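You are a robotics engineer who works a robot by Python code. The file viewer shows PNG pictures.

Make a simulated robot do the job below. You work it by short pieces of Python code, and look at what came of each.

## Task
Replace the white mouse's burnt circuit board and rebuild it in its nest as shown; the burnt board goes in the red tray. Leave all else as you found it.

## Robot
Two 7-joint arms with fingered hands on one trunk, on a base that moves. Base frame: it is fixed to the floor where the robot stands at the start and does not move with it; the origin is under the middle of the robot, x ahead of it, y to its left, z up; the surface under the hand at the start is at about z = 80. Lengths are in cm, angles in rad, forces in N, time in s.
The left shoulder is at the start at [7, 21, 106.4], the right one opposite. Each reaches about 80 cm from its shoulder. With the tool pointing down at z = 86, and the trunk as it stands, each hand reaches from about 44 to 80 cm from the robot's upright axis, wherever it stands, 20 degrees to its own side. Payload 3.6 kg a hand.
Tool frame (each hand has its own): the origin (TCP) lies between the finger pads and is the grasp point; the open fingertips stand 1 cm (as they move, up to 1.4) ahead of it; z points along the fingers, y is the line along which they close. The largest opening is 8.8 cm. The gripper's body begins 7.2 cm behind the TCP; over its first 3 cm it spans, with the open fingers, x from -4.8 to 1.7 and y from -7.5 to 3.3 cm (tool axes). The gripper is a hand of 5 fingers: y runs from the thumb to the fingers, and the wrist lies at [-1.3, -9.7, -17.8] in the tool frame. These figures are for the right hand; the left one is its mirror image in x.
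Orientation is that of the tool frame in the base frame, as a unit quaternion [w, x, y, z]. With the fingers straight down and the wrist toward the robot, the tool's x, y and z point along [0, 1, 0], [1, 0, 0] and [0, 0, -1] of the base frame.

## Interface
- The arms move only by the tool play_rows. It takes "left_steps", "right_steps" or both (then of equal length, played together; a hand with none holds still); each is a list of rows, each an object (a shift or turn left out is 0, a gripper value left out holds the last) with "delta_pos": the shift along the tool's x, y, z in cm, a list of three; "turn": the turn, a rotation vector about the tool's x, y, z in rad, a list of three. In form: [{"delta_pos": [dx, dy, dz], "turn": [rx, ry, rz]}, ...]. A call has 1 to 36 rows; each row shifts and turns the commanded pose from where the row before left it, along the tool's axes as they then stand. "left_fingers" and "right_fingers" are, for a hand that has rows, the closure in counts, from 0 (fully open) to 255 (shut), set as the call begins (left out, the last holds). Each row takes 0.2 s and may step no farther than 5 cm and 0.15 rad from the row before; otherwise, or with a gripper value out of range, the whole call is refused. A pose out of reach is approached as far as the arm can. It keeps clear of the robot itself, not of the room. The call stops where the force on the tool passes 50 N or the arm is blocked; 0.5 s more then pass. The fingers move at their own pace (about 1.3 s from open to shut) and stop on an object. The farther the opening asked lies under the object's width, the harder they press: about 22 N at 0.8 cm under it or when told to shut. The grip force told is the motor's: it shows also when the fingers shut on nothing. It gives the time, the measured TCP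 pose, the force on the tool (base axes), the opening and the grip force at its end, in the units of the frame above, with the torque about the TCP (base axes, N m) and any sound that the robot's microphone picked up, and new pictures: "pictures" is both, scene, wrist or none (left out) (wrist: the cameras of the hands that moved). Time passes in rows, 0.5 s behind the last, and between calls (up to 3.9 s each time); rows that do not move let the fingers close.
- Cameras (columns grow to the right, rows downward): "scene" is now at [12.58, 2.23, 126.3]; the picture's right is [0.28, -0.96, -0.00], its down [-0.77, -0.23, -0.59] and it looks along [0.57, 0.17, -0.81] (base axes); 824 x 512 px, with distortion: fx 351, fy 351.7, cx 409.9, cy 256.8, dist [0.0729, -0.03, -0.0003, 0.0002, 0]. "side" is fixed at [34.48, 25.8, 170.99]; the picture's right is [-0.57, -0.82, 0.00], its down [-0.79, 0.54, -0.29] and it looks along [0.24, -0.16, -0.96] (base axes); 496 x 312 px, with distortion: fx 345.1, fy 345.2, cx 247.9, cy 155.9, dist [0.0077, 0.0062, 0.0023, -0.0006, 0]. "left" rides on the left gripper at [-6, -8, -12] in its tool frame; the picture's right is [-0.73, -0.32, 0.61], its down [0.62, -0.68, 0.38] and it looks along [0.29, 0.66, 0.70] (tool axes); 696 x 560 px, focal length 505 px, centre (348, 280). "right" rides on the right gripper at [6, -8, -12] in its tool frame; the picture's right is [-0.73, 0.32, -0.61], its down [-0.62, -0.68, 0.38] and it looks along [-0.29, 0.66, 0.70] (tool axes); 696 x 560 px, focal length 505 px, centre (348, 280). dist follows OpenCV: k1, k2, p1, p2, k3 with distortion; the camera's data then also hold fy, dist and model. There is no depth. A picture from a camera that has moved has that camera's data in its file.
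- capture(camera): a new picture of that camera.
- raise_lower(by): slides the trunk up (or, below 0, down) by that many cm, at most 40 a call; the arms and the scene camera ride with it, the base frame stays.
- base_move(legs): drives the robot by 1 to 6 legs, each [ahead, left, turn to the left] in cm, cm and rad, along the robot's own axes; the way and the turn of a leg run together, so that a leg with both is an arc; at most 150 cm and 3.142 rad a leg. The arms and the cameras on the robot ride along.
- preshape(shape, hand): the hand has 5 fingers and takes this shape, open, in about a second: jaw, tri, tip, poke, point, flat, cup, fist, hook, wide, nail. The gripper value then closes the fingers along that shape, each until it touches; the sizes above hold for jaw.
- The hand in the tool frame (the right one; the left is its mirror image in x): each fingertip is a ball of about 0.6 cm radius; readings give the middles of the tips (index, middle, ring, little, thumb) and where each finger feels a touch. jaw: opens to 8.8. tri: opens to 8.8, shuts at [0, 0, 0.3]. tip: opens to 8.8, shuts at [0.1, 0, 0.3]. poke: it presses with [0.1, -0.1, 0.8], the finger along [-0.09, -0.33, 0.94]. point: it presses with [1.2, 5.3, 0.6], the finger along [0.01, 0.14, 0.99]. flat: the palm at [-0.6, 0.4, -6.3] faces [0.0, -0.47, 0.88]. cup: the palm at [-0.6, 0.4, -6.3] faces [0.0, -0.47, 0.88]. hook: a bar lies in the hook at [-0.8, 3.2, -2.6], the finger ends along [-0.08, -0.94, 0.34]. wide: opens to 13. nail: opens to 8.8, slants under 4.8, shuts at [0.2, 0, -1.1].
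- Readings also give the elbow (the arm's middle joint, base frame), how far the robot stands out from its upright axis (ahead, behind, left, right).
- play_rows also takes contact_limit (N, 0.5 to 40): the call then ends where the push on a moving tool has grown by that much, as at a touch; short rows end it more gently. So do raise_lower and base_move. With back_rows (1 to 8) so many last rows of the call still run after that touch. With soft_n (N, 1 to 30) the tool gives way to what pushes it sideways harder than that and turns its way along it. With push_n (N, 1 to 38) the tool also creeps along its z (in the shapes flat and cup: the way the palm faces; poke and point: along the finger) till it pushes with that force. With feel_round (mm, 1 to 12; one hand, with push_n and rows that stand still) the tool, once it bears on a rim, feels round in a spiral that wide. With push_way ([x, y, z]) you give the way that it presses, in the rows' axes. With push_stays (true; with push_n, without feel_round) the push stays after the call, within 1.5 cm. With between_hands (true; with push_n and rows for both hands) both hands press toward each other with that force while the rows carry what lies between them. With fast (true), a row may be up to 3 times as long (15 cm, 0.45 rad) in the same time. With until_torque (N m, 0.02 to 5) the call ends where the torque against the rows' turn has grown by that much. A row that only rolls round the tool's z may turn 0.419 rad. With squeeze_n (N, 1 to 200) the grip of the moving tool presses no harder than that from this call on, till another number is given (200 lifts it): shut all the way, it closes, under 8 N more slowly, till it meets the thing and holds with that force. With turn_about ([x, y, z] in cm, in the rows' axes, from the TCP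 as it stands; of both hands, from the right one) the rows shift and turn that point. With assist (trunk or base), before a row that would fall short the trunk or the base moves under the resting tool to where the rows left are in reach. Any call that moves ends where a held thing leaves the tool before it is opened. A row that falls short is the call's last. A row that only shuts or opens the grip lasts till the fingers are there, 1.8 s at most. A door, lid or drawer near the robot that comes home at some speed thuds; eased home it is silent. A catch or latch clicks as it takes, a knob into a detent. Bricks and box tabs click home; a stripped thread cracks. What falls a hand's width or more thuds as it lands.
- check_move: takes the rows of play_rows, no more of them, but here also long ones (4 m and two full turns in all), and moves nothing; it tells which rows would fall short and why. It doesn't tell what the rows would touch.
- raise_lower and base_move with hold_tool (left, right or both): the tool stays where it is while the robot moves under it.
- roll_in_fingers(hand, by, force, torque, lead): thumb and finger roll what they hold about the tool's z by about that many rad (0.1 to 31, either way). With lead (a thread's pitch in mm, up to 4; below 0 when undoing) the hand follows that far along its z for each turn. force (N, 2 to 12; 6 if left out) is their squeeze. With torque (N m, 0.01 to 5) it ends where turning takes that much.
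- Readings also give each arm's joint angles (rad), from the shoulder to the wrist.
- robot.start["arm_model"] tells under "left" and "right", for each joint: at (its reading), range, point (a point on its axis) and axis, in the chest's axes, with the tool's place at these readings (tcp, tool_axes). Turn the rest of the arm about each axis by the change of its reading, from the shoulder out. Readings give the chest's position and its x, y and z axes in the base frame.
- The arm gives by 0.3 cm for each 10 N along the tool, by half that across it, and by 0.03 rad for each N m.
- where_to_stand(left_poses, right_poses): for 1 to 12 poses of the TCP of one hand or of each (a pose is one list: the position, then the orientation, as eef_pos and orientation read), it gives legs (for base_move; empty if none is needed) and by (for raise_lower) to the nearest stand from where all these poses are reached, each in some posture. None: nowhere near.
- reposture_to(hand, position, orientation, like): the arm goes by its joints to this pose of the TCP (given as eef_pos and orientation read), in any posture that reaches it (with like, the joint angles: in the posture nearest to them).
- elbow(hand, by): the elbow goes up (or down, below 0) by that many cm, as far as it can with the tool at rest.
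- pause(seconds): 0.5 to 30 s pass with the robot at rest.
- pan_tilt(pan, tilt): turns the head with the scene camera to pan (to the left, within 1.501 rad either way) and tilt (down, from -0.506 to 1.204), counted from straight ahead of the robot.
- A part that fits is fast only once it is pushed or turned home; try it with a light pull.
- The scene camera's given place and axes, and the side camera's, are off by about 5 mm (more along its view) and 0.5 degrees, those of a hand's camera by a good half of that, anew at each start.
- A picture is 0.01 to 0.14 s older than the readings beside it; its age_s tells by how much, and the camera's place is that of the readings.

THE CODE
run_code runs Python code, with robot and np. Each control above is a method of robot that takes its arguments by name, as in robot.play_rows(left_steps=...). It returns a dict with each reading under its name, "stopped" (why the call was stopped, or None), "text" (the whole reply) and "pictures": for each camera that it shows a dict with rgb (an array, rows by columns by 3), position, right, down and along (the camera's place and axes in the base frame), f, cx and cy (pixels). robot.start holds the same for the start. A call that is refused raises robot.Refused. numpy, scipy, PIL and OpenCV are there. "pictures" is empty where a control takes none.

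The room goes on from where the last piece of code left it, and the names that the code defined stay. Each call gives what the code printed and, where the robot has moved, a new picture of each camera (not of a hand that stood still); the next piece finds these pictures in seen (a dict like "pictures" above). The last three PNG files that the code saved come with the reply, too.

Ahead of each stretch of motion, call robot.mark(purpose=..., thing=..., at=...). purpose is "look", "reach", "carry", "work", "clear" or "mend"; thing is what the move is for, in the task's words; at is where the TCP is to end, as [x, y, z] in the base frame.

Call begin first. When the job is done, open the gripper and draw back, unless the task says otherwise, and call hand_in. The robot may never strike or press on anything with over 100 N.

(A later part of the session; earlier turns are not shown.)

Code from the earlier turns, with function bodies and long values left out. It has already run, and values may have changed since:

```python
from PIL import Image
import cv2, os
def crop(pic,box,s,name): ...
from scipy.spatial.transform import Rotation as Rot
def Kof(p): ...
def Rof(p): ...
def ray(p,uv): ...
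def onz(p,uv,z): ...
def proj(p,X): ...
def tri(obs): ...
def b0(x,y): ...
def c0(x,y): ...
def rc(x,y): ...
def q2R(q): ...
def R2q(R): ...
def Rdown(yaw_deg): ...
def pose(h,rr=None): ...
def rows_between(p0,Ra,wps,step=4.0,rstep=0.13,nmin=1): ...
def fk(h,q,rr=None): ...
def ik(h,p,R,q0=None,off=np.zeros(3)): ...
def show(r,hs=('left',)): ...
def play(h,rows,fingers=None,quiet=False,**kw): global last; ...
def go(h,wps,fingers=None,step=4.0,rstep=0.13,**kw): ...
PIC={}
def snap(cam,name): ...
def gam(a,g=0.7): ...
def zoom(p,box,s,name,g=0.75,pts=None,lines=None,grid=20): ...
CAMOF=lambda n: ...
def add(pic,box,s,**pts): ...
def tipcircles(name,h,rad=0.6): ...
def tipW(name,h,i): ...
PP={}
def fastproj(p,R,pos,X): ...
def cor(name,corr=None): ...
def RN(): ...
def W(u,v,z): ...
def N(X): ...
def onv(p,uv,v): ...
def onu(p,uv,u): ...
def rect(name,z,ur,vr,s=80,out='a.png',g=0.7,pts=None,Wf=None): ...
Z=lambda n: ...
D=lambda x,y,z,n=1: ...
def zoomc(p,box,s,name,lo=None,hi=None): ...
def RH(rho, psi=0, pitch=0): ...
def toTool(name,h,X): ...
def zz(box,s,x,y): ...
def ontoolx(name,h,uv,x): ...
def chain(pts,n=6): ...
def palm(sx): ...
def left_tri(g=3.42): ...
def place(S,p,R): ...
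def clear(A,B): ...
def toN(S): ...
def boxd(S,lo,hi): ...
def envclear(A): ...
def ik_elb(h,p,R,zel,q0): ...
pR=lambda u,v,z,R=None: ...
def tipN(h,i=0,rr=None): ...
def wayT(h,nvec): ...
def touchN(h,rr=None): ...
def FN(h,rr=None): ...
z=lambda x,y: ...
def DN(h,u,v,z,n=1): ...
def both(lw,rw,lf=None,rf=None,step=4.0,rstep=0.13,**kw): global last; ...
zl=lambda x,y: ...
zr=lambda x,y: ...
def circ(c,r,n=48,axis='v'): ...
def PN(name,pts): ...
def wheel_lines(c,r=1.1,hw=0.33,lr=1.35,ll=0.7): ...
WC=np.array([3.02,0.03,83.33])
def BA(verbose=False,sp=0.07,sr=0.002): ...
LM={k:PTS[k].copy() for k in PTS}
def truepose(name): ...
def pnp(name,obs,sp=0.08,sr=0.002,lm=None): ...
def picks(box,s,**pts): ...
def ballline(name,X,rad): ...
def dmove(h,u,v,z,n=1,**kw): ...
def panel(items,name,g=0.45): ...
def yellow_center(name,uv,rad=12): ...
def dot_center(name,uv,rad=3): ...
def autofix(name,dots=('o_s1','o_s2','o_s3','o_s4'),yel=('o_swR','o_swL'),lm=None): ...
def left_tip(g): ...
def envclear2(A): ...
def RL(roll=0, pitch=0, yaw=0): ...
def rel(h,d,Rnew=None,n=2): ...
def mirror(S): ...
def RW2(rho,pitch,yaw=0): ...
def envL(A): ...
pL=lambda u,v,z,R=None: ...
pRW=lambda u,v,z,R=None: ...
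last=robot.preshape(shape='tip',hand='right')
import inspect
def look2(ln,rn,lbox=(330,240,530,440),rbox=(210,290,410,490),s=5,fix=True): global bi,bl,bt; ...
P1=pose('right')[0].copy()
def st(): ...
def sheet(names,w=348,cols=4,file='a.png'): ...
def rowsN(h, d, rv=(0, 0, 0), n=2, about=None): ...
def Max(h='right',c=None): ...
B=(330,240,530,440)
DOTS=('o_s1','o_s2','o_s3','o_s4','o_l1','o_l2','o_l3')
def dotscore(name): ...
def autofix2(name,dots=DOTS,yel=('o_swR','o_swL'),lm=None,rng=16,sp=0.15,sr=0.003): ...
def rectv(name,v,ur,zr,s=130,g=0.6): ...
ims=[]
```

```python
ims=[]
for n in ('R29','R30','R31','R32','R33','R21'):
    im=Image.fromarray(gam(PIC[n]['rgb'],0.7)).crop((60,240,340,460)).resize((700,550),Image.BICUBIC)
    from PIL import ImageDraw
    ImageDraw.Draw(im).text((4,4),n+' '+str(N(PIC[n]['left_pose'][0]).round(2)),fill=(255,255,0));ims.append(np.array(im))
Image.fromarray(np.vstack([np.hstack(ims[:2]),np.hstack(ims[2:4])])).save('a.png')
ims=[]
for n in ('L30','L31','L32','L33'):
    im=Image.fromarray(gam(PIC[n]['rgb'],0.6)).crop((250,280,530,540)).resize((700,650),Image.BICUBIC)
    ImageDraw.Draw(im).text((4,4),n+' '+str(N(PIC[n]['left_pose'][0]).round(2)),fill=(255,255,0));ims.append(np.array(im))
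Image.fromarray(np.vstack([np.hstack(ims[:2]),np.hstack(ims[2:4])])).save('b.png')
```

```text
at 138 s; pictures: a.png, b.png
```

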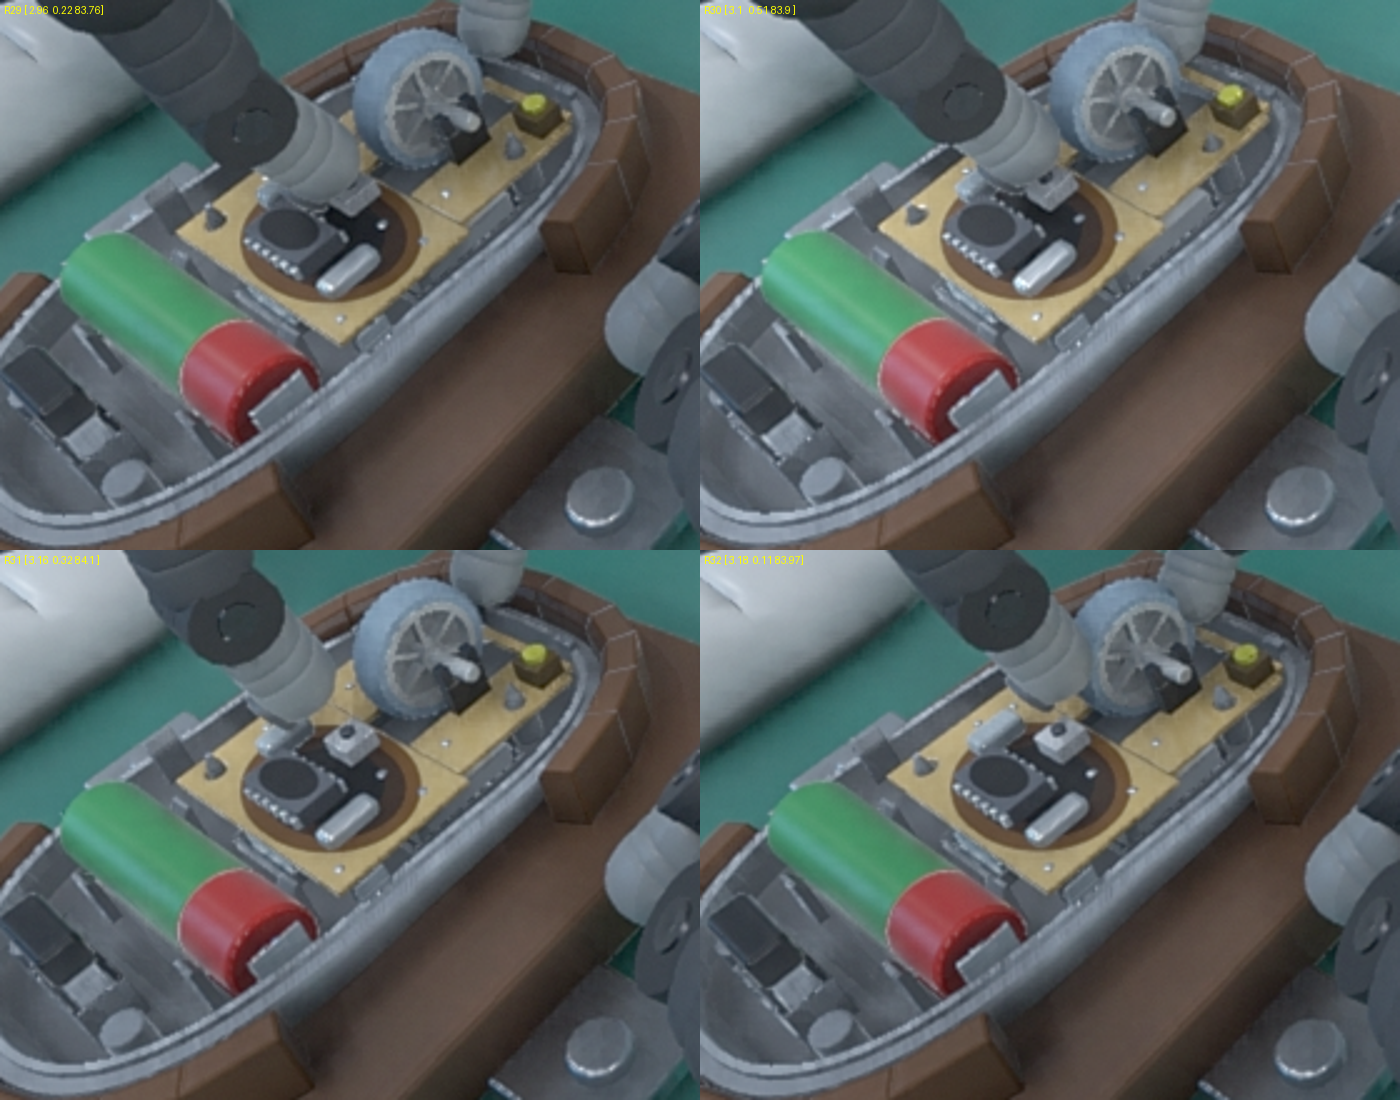

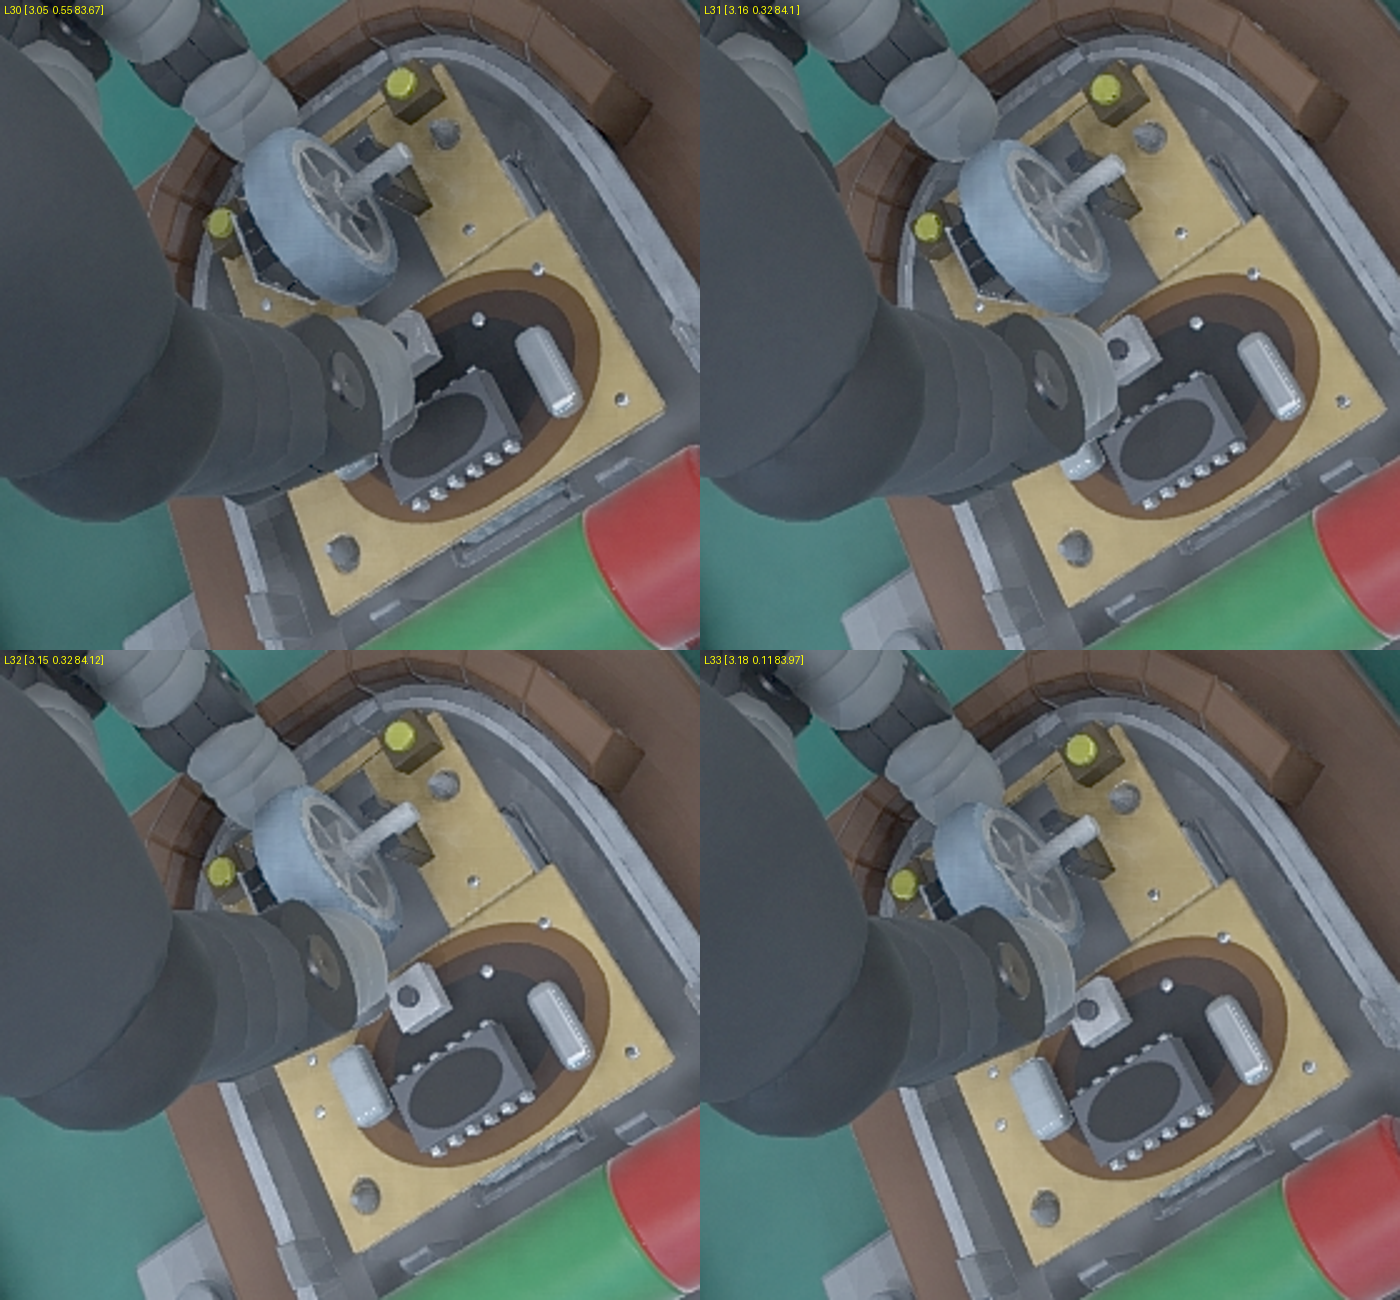

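```python
ims=[]
for n in ('R31','R33','R27','R28'):
    im=Image.fromarray(gam(PIC[n]['rgb'],0.7)).crop((60,240,340,460)).resize((700,550),Image.BICUBIC)
    ImageDraw.Draw(im).text((4,4),n+' '+str(N(PIC[n]['left_pose'][0]).round(2)),fill=(255,255,0));ims.append(np.array(im))
Image.fromarray(np.vstack([np.hstack(ims[:2]),np.hstack(ims[2:4])])).save('a.png')
ims=[]
for n in ('L33','L34'):
    im=Image.fromarray(gam(PIC[n]['rgb'],0.6)).crop((250,280,530,540)).resize((700,650),Image.BICUBIC)
    ImageDraw.Draw(im).text((4,4),n+' '+str(N(PIC[n]['left_pose'][0]).round(2)),fill=(255,255,0));ims.append(np.array(im))
Image.fromarray(np.hstack(ims[:2])).save('b.png')
```

```text
at 138 s; pictures: a.png, b.png
```

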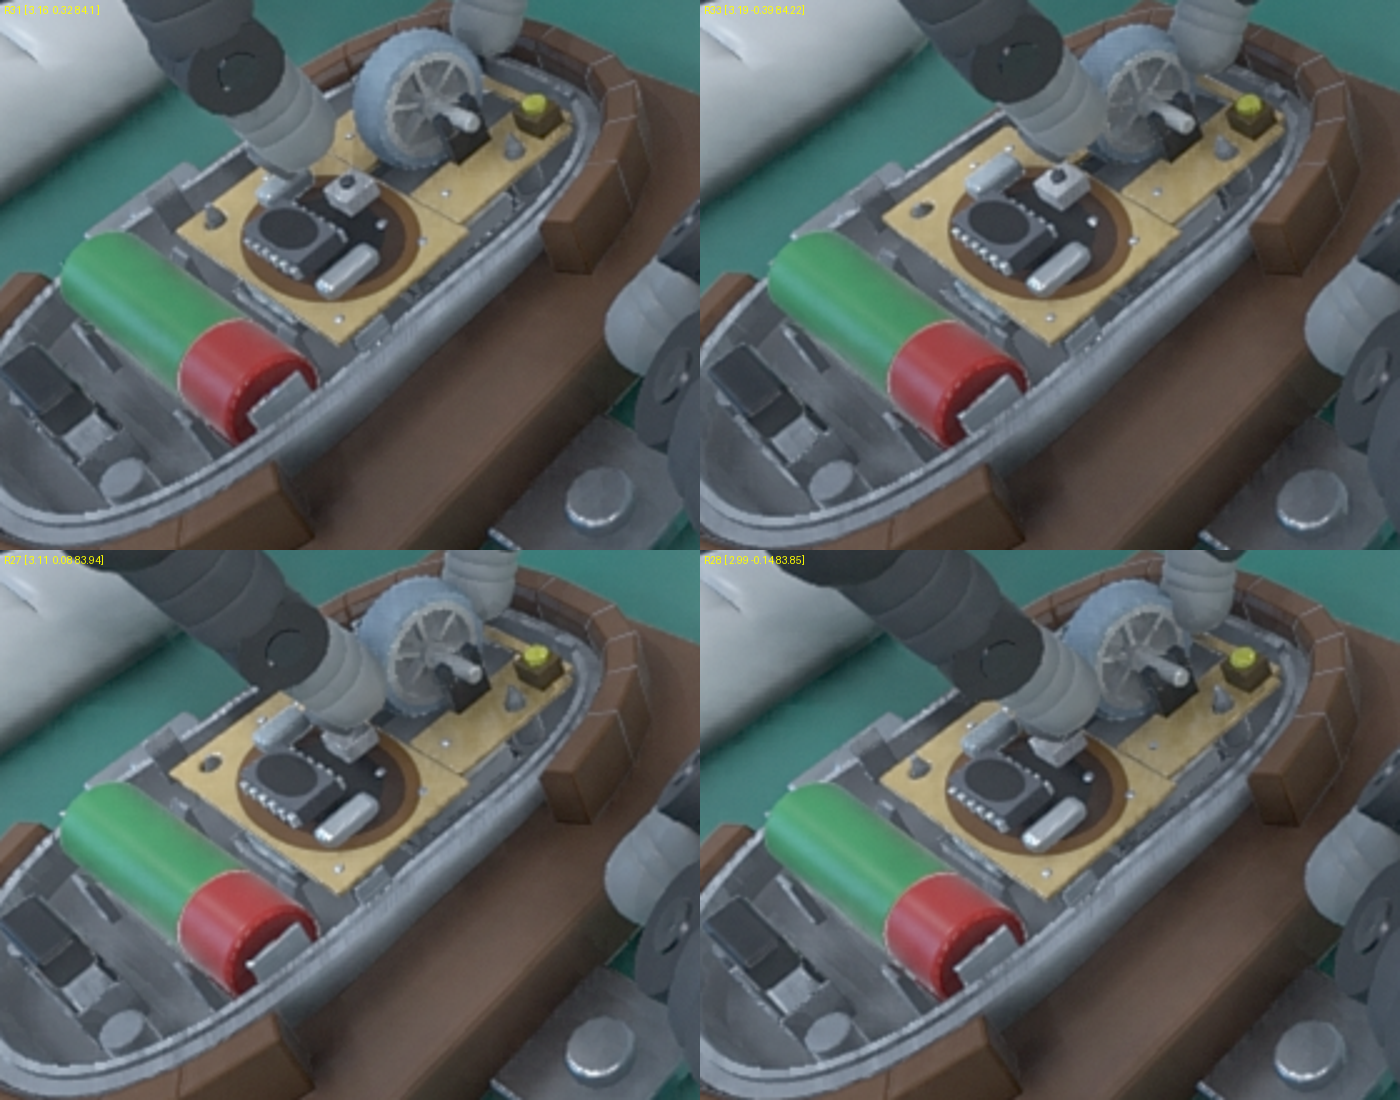

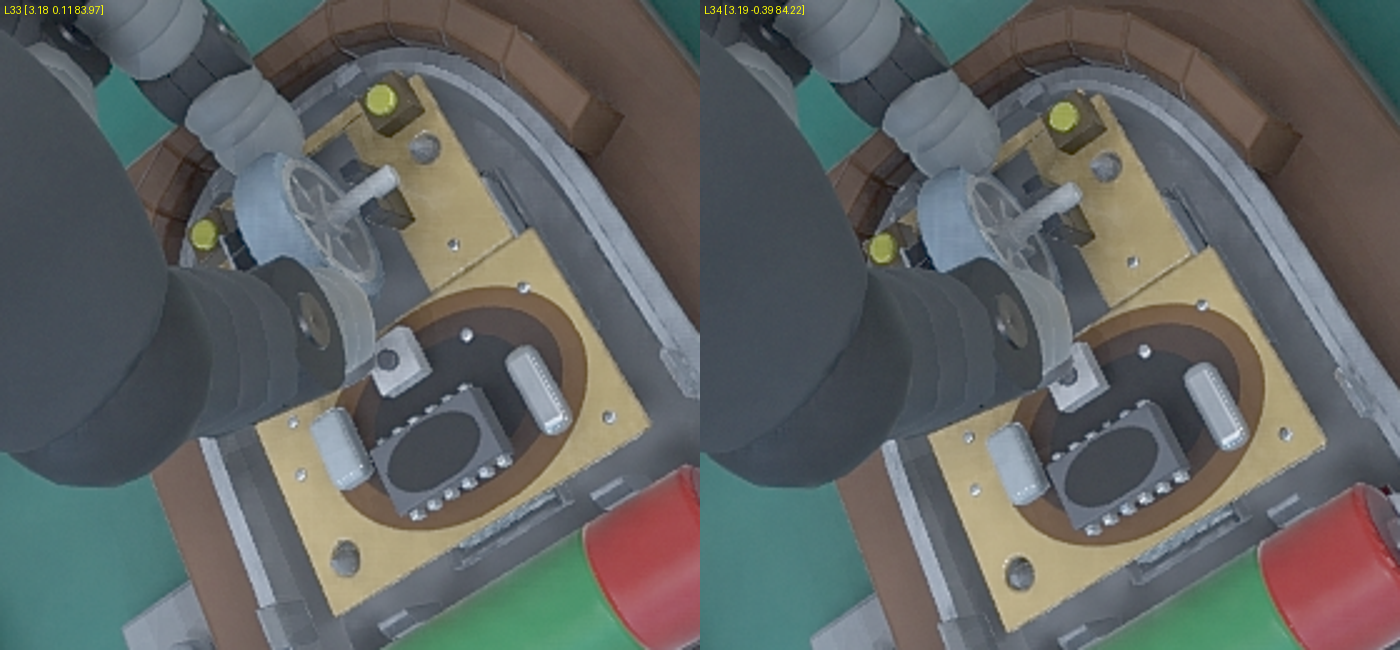

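```python
robot.mark(purpose="mend",thing="hold the burnt board down",at=[float(x) for x in pose('left')[0]+RN()@np.array([0,-0.6,0.1])])
play('left',DN('left',-0.05,-0.4,0.25,2)+DN('left',0,-0.35,0,2)+Z(2),push_n=12,push_way=wayT('left',[0,0,-1]),push_stays=True)
st();print(touchN('left'),tipN('left').round(2))
snap('left','L46');snap('right','R45')
zoom(PIC['L46'],(330,240,530,440),5,'a.png');zoom(PIC['R45'],(200,280,400,480),5,'b.png')
```

```text
left pos [47.56, 8.51, 83.01] yaw -30.1 z [-0.188, -0.556, -0.81] F [3.2, 4.7, 16.0] T [0.1, 0.13, -0.03] gap 0.0 grip 0.0 poke
   tips [[-0.42, -0.87, -0.31], [0.66, -0.26, -3.82], [2.13, -0.52, -4.71], [3.07, -0.68, -5.24], [-0.46, -0.21, -3.38]] q [1.419, 1.026, -1.747, 1.977, 1.672, -0.367, 0.403]
   t 139.2 stopped None | left_mean force: [4.67, 8.34, 13.74] | left_still pressing with: 12 | left_touch: [[-0.07, -1.0, 0.35], -, -, -, -] | right_mean force: [-1.26, 3.0, 3.36] | right_touch: [[-0.03, 1.07, 0.48], -, -, -, [-0.04, -1.16, 0.3]] | left joints allow a turn about the tool's z of: [0.0, 0.0]
R [-1.8  2.7  3.4] [(0, [4.25, 0.78, 83.3], [0.02, -0.05, -0.12]), (4, [2.09, 0.41, 83.76], [0.49, 0.05, -0.11])] [ 4.23  0.82 83.42] [ 1.6   0.37 83.87] [ 0.38 -0.2   0.09]
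L [-0.42, -0.87, -0.31] [ 3.   9.1 13.7] [ 2.83  1.32 83.01]
[(0, [1.84, 1.39, 82.62], [-0.05, -0.08, -0.75])] [ 1.9   1.47 83.38]
at 139 s; pictures: scene, left, side, a.png, b.png
```

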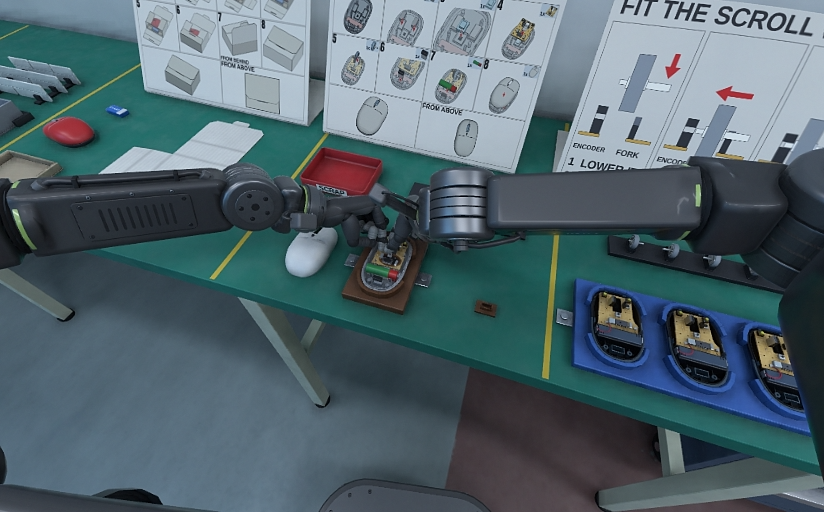

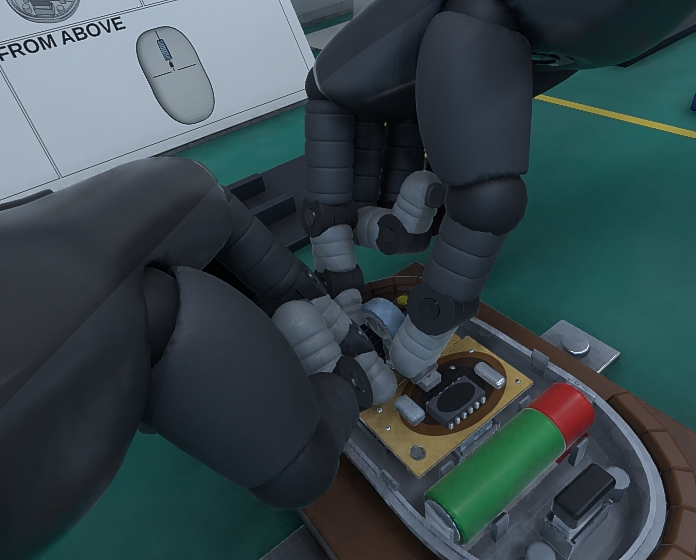

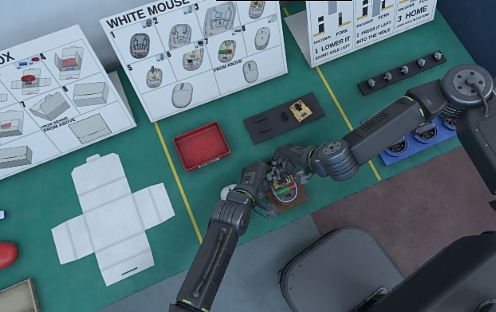

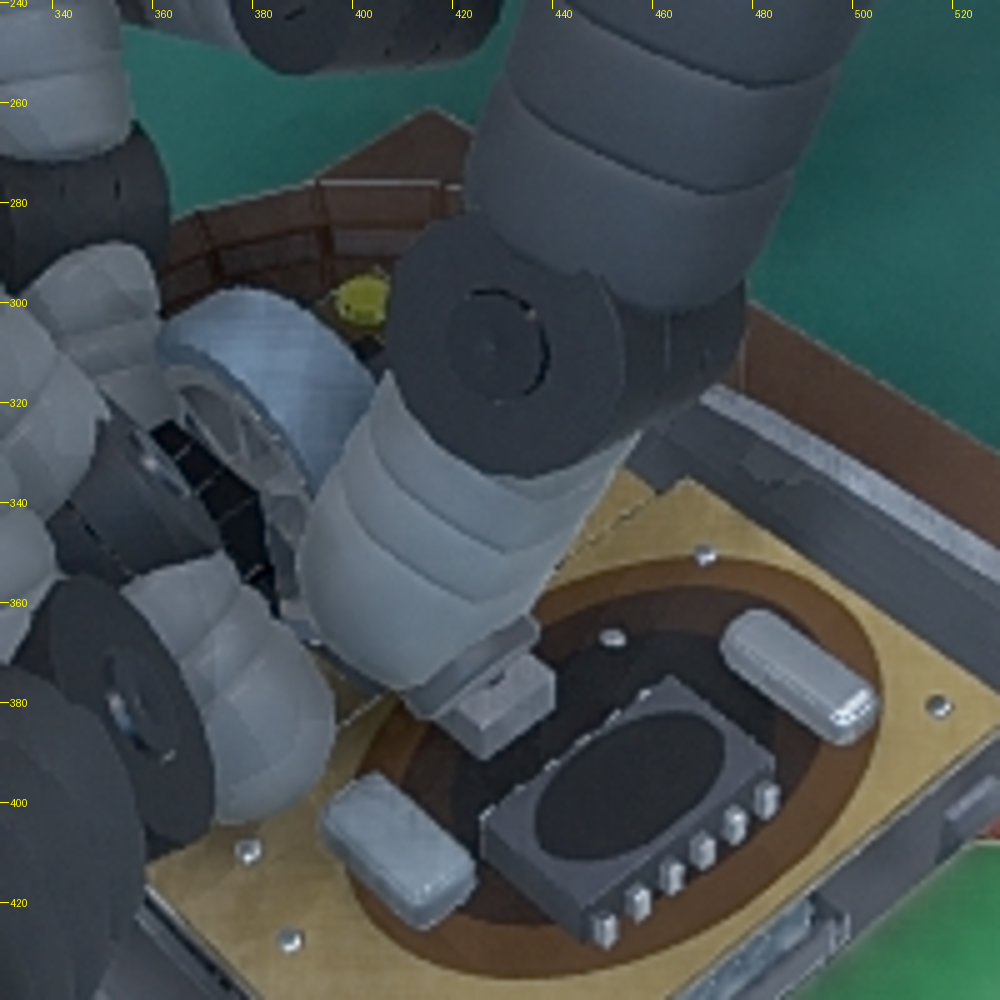

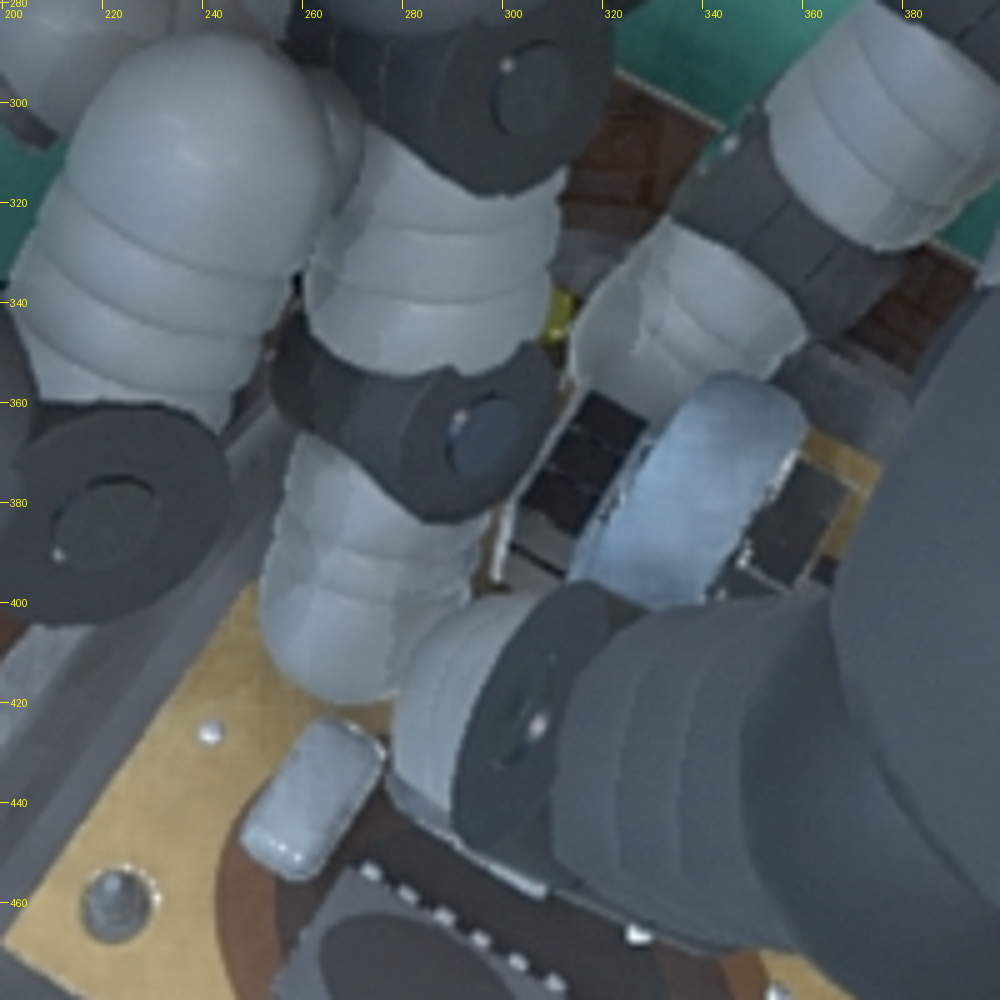

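```python
robot.mark(purpose="work",thing="pull the scroll wheel out of the encoder",at=[float(x) for x in P1+RN()@np.array([0,-0.7,0])])
play('right',rowsN('right',(-0.25,-1.3,0.0),(0,0,-3),6,about=(4.1,0.7,83.5))+Z(2),contact_limit=27)
st();print('M',Max(),touchN('left'))
snap('left','L47');snap('right','R46')
zoom(PIC['L47'],(330,240,530,440),5,'a.png');zoom(PIC['R46'],(200,280,400,480),5,'b.png')
```

```text
right pos [47.23, 7.18, 83.8] yaw -5.8 z [-0.068, 0.487, -0.871] F [6.9, 23.4, 3.6] T [0.1, -0.08, 0.38] gap 0.98 grip 0.1 tip
   tips [[0.32, 1.6, 0.56], [-0.74, -0.35, -4.13], [-2.1, -0.65, -4.8], [-3.07, -0.53, -5.3], [0.0, -1.33, 0.23]] q [1.529, 0.421, -1.73, 2.0, -2.328, 1.127, -1.054]
   t 141.2 stopped None | left_mean force: [-1.38, 2.89, 12.39] | left_still pressing with: 12 | left_touch: [[0.1, -0.75, 0.4], -, -, -, -] | right_mean force: [6.09, 23.59, 4.11] | right_touch: [[0.12, 1.52, 0.3], -, -, -, [-0.09, -0.73, 0.3]] | right joints allow a turn about the tool's z of: [2.269, -2.967]
R [ 1.5 24.3  4.1] [(0, [4.21, 0.33, 83.39], [-0.03, -0.3, 0.14]), (4, [1.99, -0.05, 83.59], [0.58, 0.01, -0.18])] [ 4.24  0.64 83.25] [ 1.41 -0.05 83.78] [-0.15 -0.7   0.01]
L [-0.36, -0.74, -0.18] [-1.9  2.6 12.4] [ 2.66  1.51 83.03]
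M [-0.4 -4.2 31.7] [(0, [1.96, 1.59, 82.54], [0.1, 0.0, -0.73])]
at 141 s; pictures: scene, right, side, a.png, b.png
```

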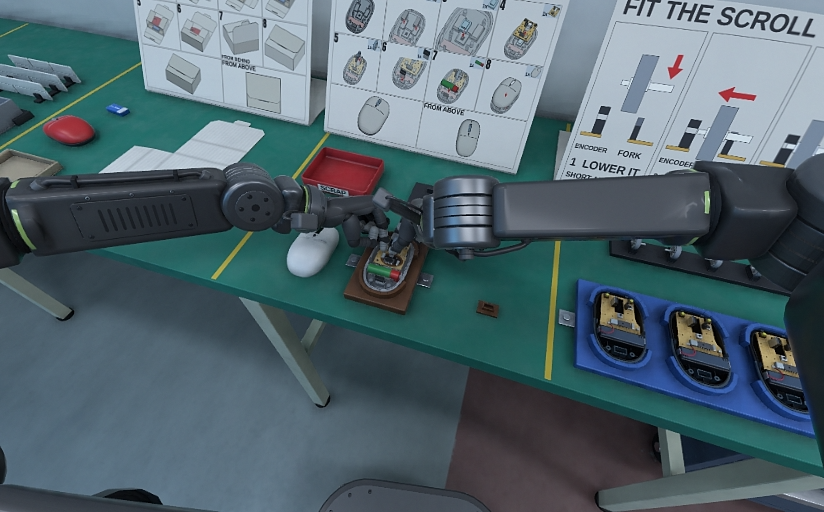

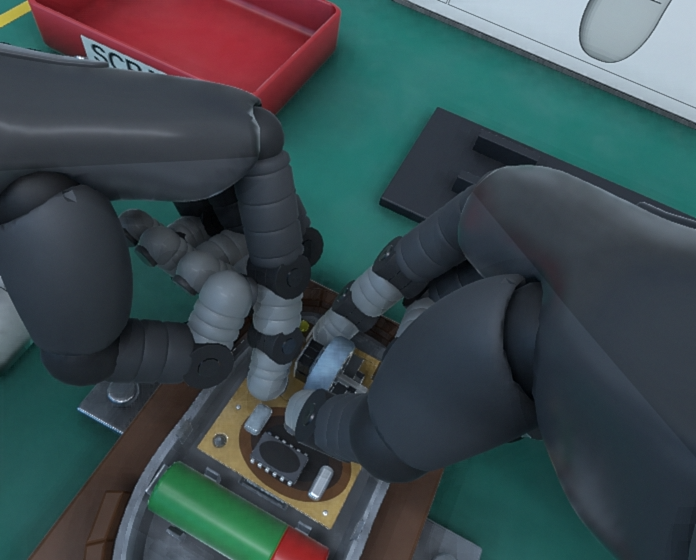

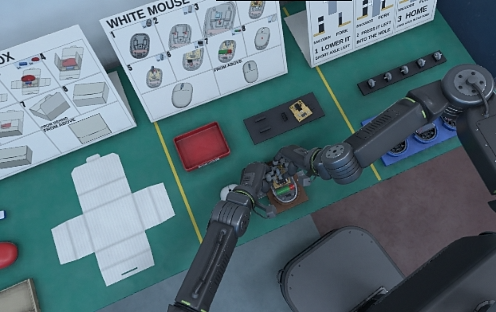

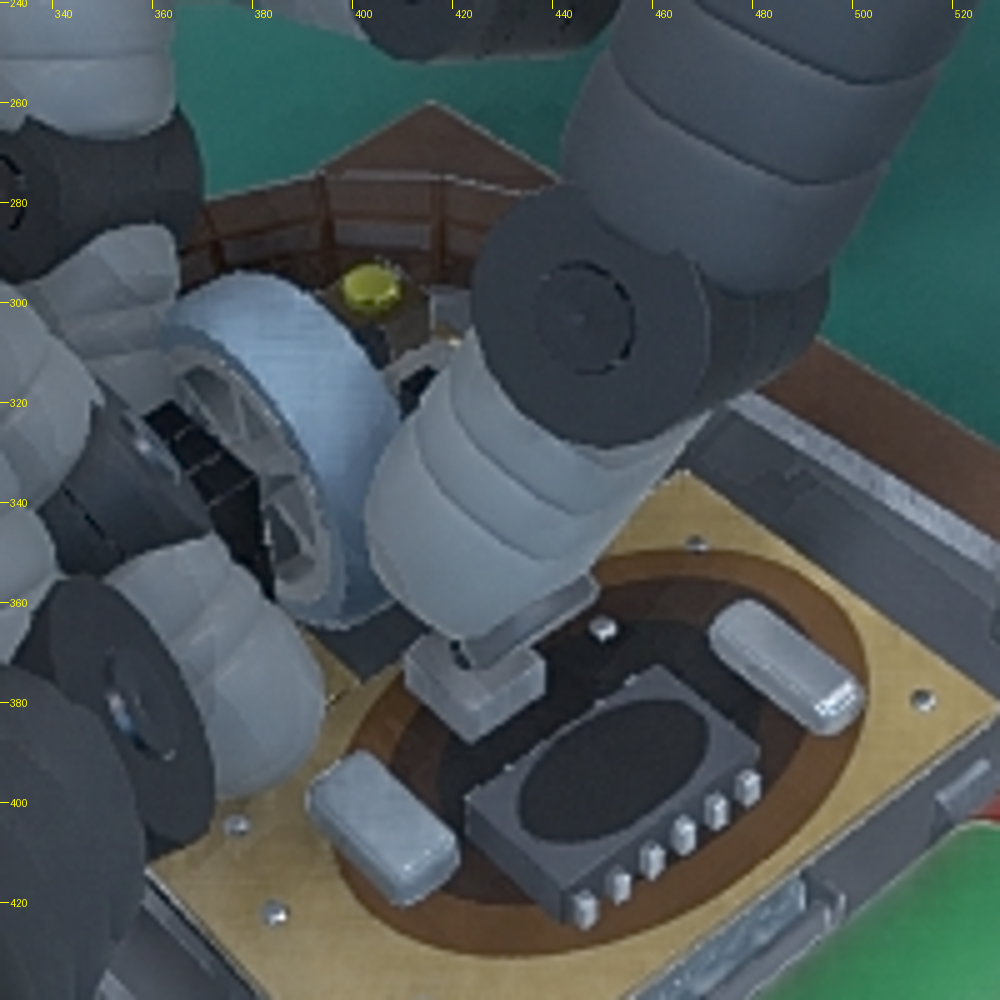

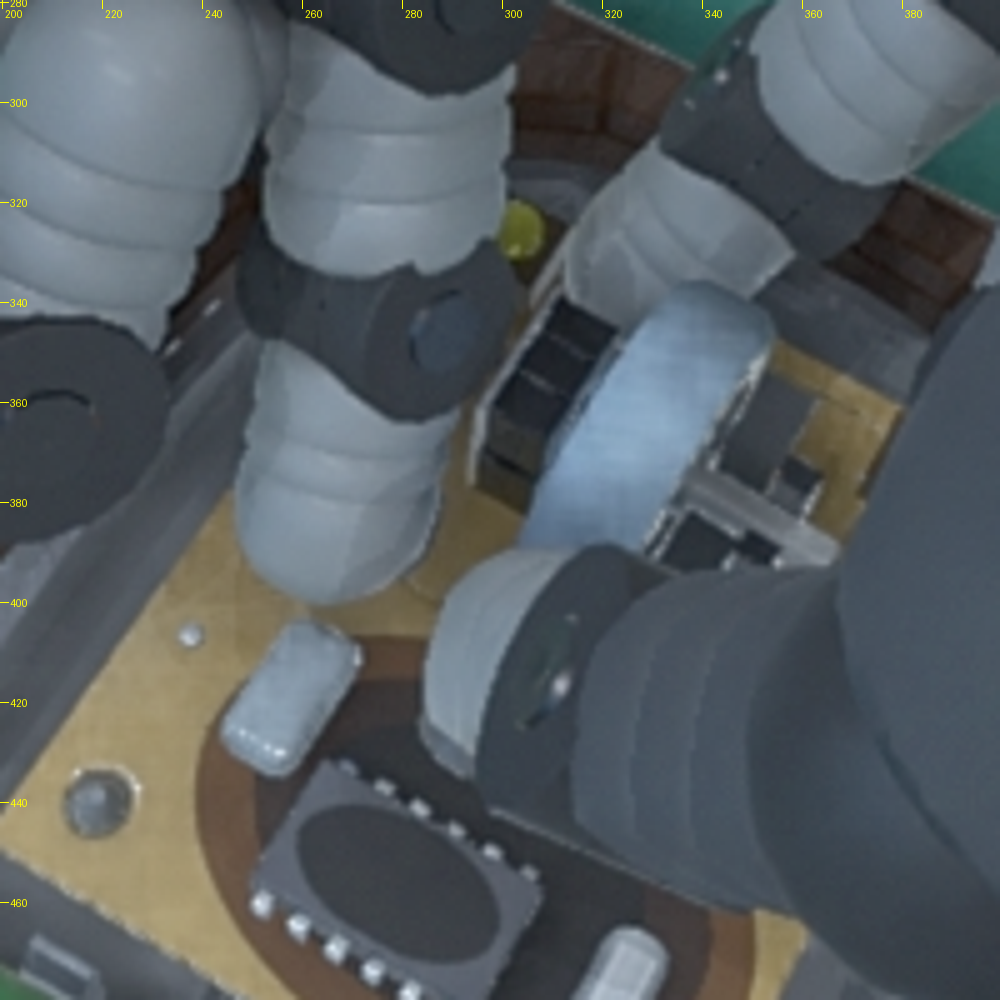

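```python
B=(200,280,400,480)
PP['R46']=np.zeros(6)
obs=picks(B,5,o_l2=(190,635),o_swL=(517,230))
LM['o_pinL']=W(-0.28,1.81,82.57)
obs['o_pinL']=zz(B,5,100,803)
print(pnp('R46',obs,sp=0.2,sr=0.004))
def boxlines(u0,u1,v0,v1,z0,z1):
    c=lambda z:[(u0,v0,z),(u1,v0,z),(u1,v1,z),(u0,v1,z),(u0,v0,z)]
    return [np.array(c(z1)),np.array(c(z0))]
ENC=boxlines(2.53,3.48,0.5,0.95,82.56,83.77)[:1]+boxlines(2.69,3.40,-0.96,-0.75,82.56,83.55)[:1]
zoom(PIC['R46'],(270,310,390,430),9,'a.png',lines=[PN('R46',l) for l in wheel_lines(WC,1.08,0.32)+ENC])
print(autofix2('R35'))
zoom(PIC['R35'],(260,325,380,445),9,'b.png',lines=[PN('R35',l) for l in wheel_lines(WC,1.08,0.32)+ENC])
print(autofix2('L47'))
zoom(PIC['L47'],(340,270,460,390),9,'c.png',lines=[PN('L47',l) for l in wheel_lines(WC,1.08,0.32)+ENC])
```

```text
{'o_l2': [16.0, -11.6], 'o_swL': [-3.4, -0.0], 'o_pinL': [-0.0, 1.8]}
(array([-3., -5.]), {'o_swL': [0.0, 0.0]})
(array([-3., -4.]), {'o_s1': [3.7, 1.6], 'o_s2': [-0.3, -0.2], 'o_s3': [-0.0, -0.6], 'o_s4': [-0.2, 0.2], 'o_l2': [0.5, 0.3], 'o_swR': [-0.6, -0.3]})
at 141 s; pictures: a.png, b.png, c.png
```

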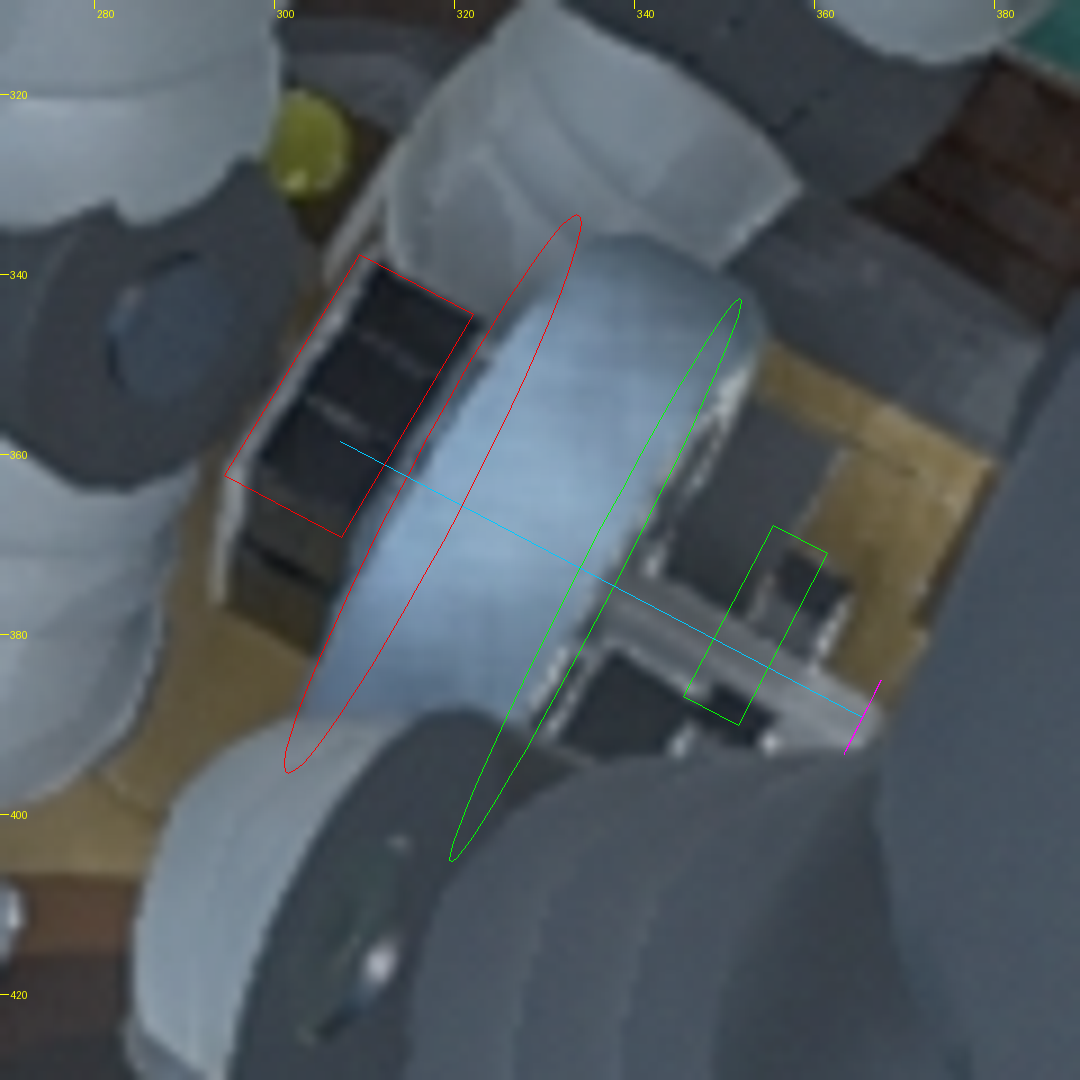

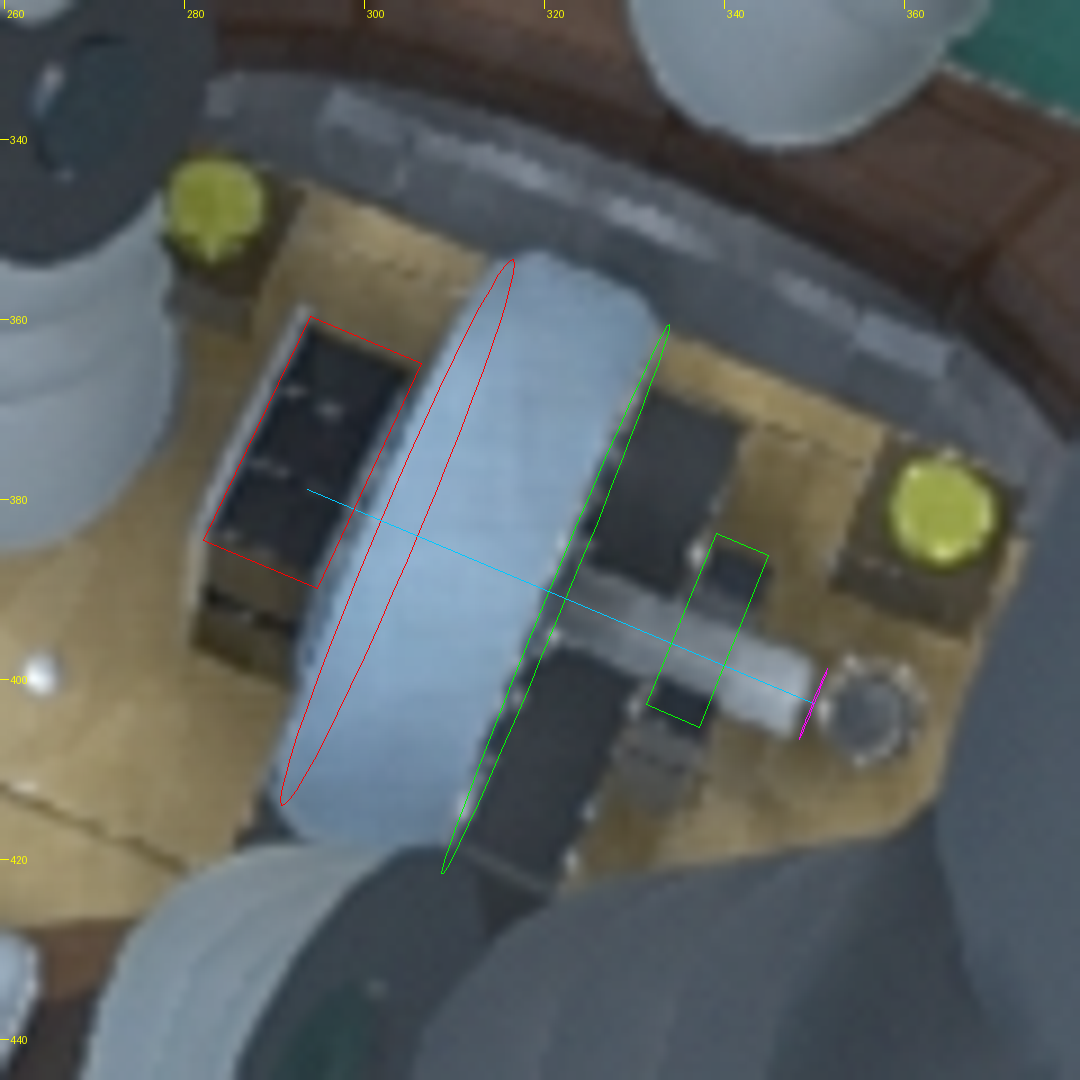

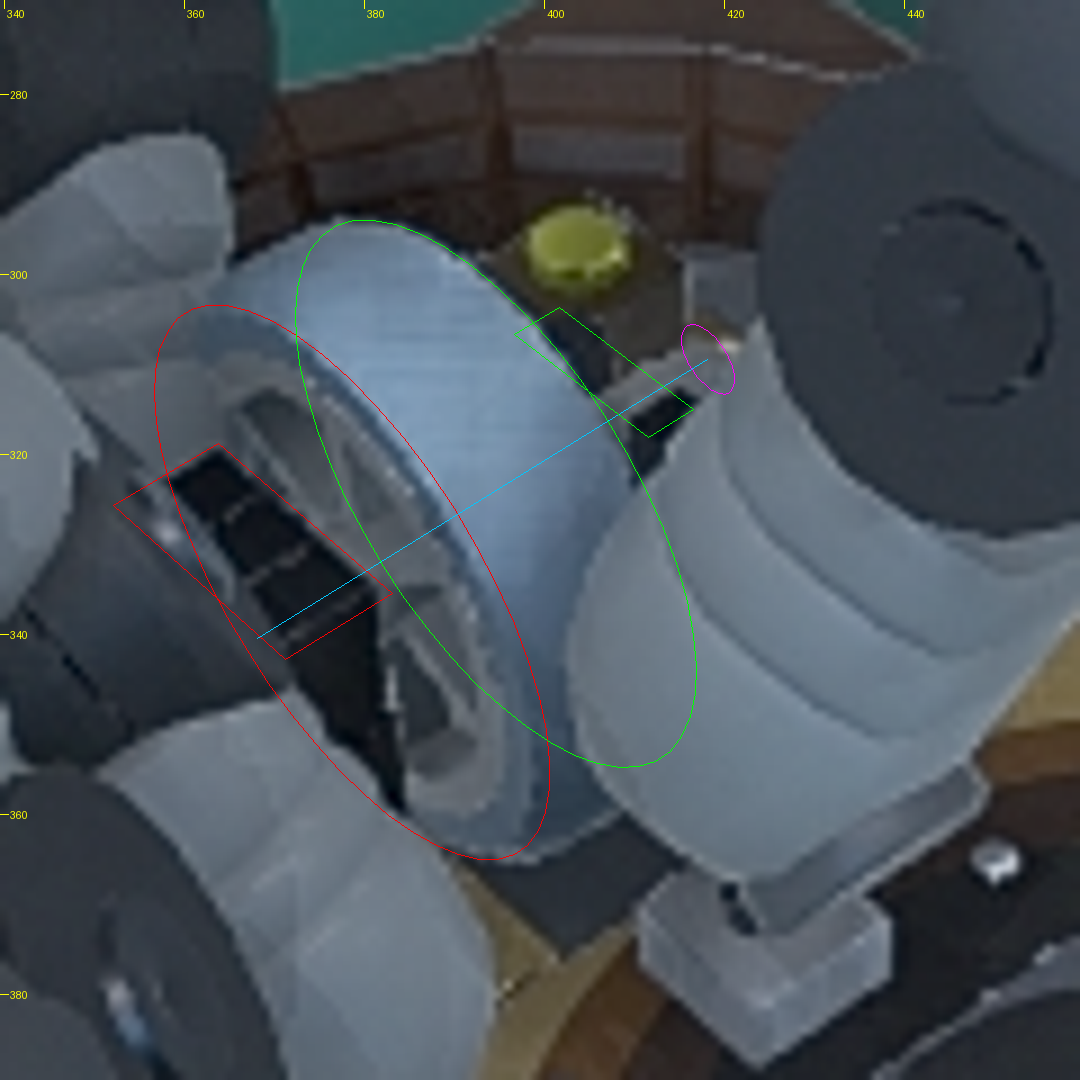

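```python
zoom(PIC['D0'],(0,0,496,312),3,'a.png',grid=0)
zoom(PIC['S0'],(0,0,824,512),1.8,'b.png',grid=0)
zoom(PIC['S1'],(270,130,570,330),5,'c.png',grid=0)
```

```text
at 141 s; pictures: a.png, b.png, c.png
```

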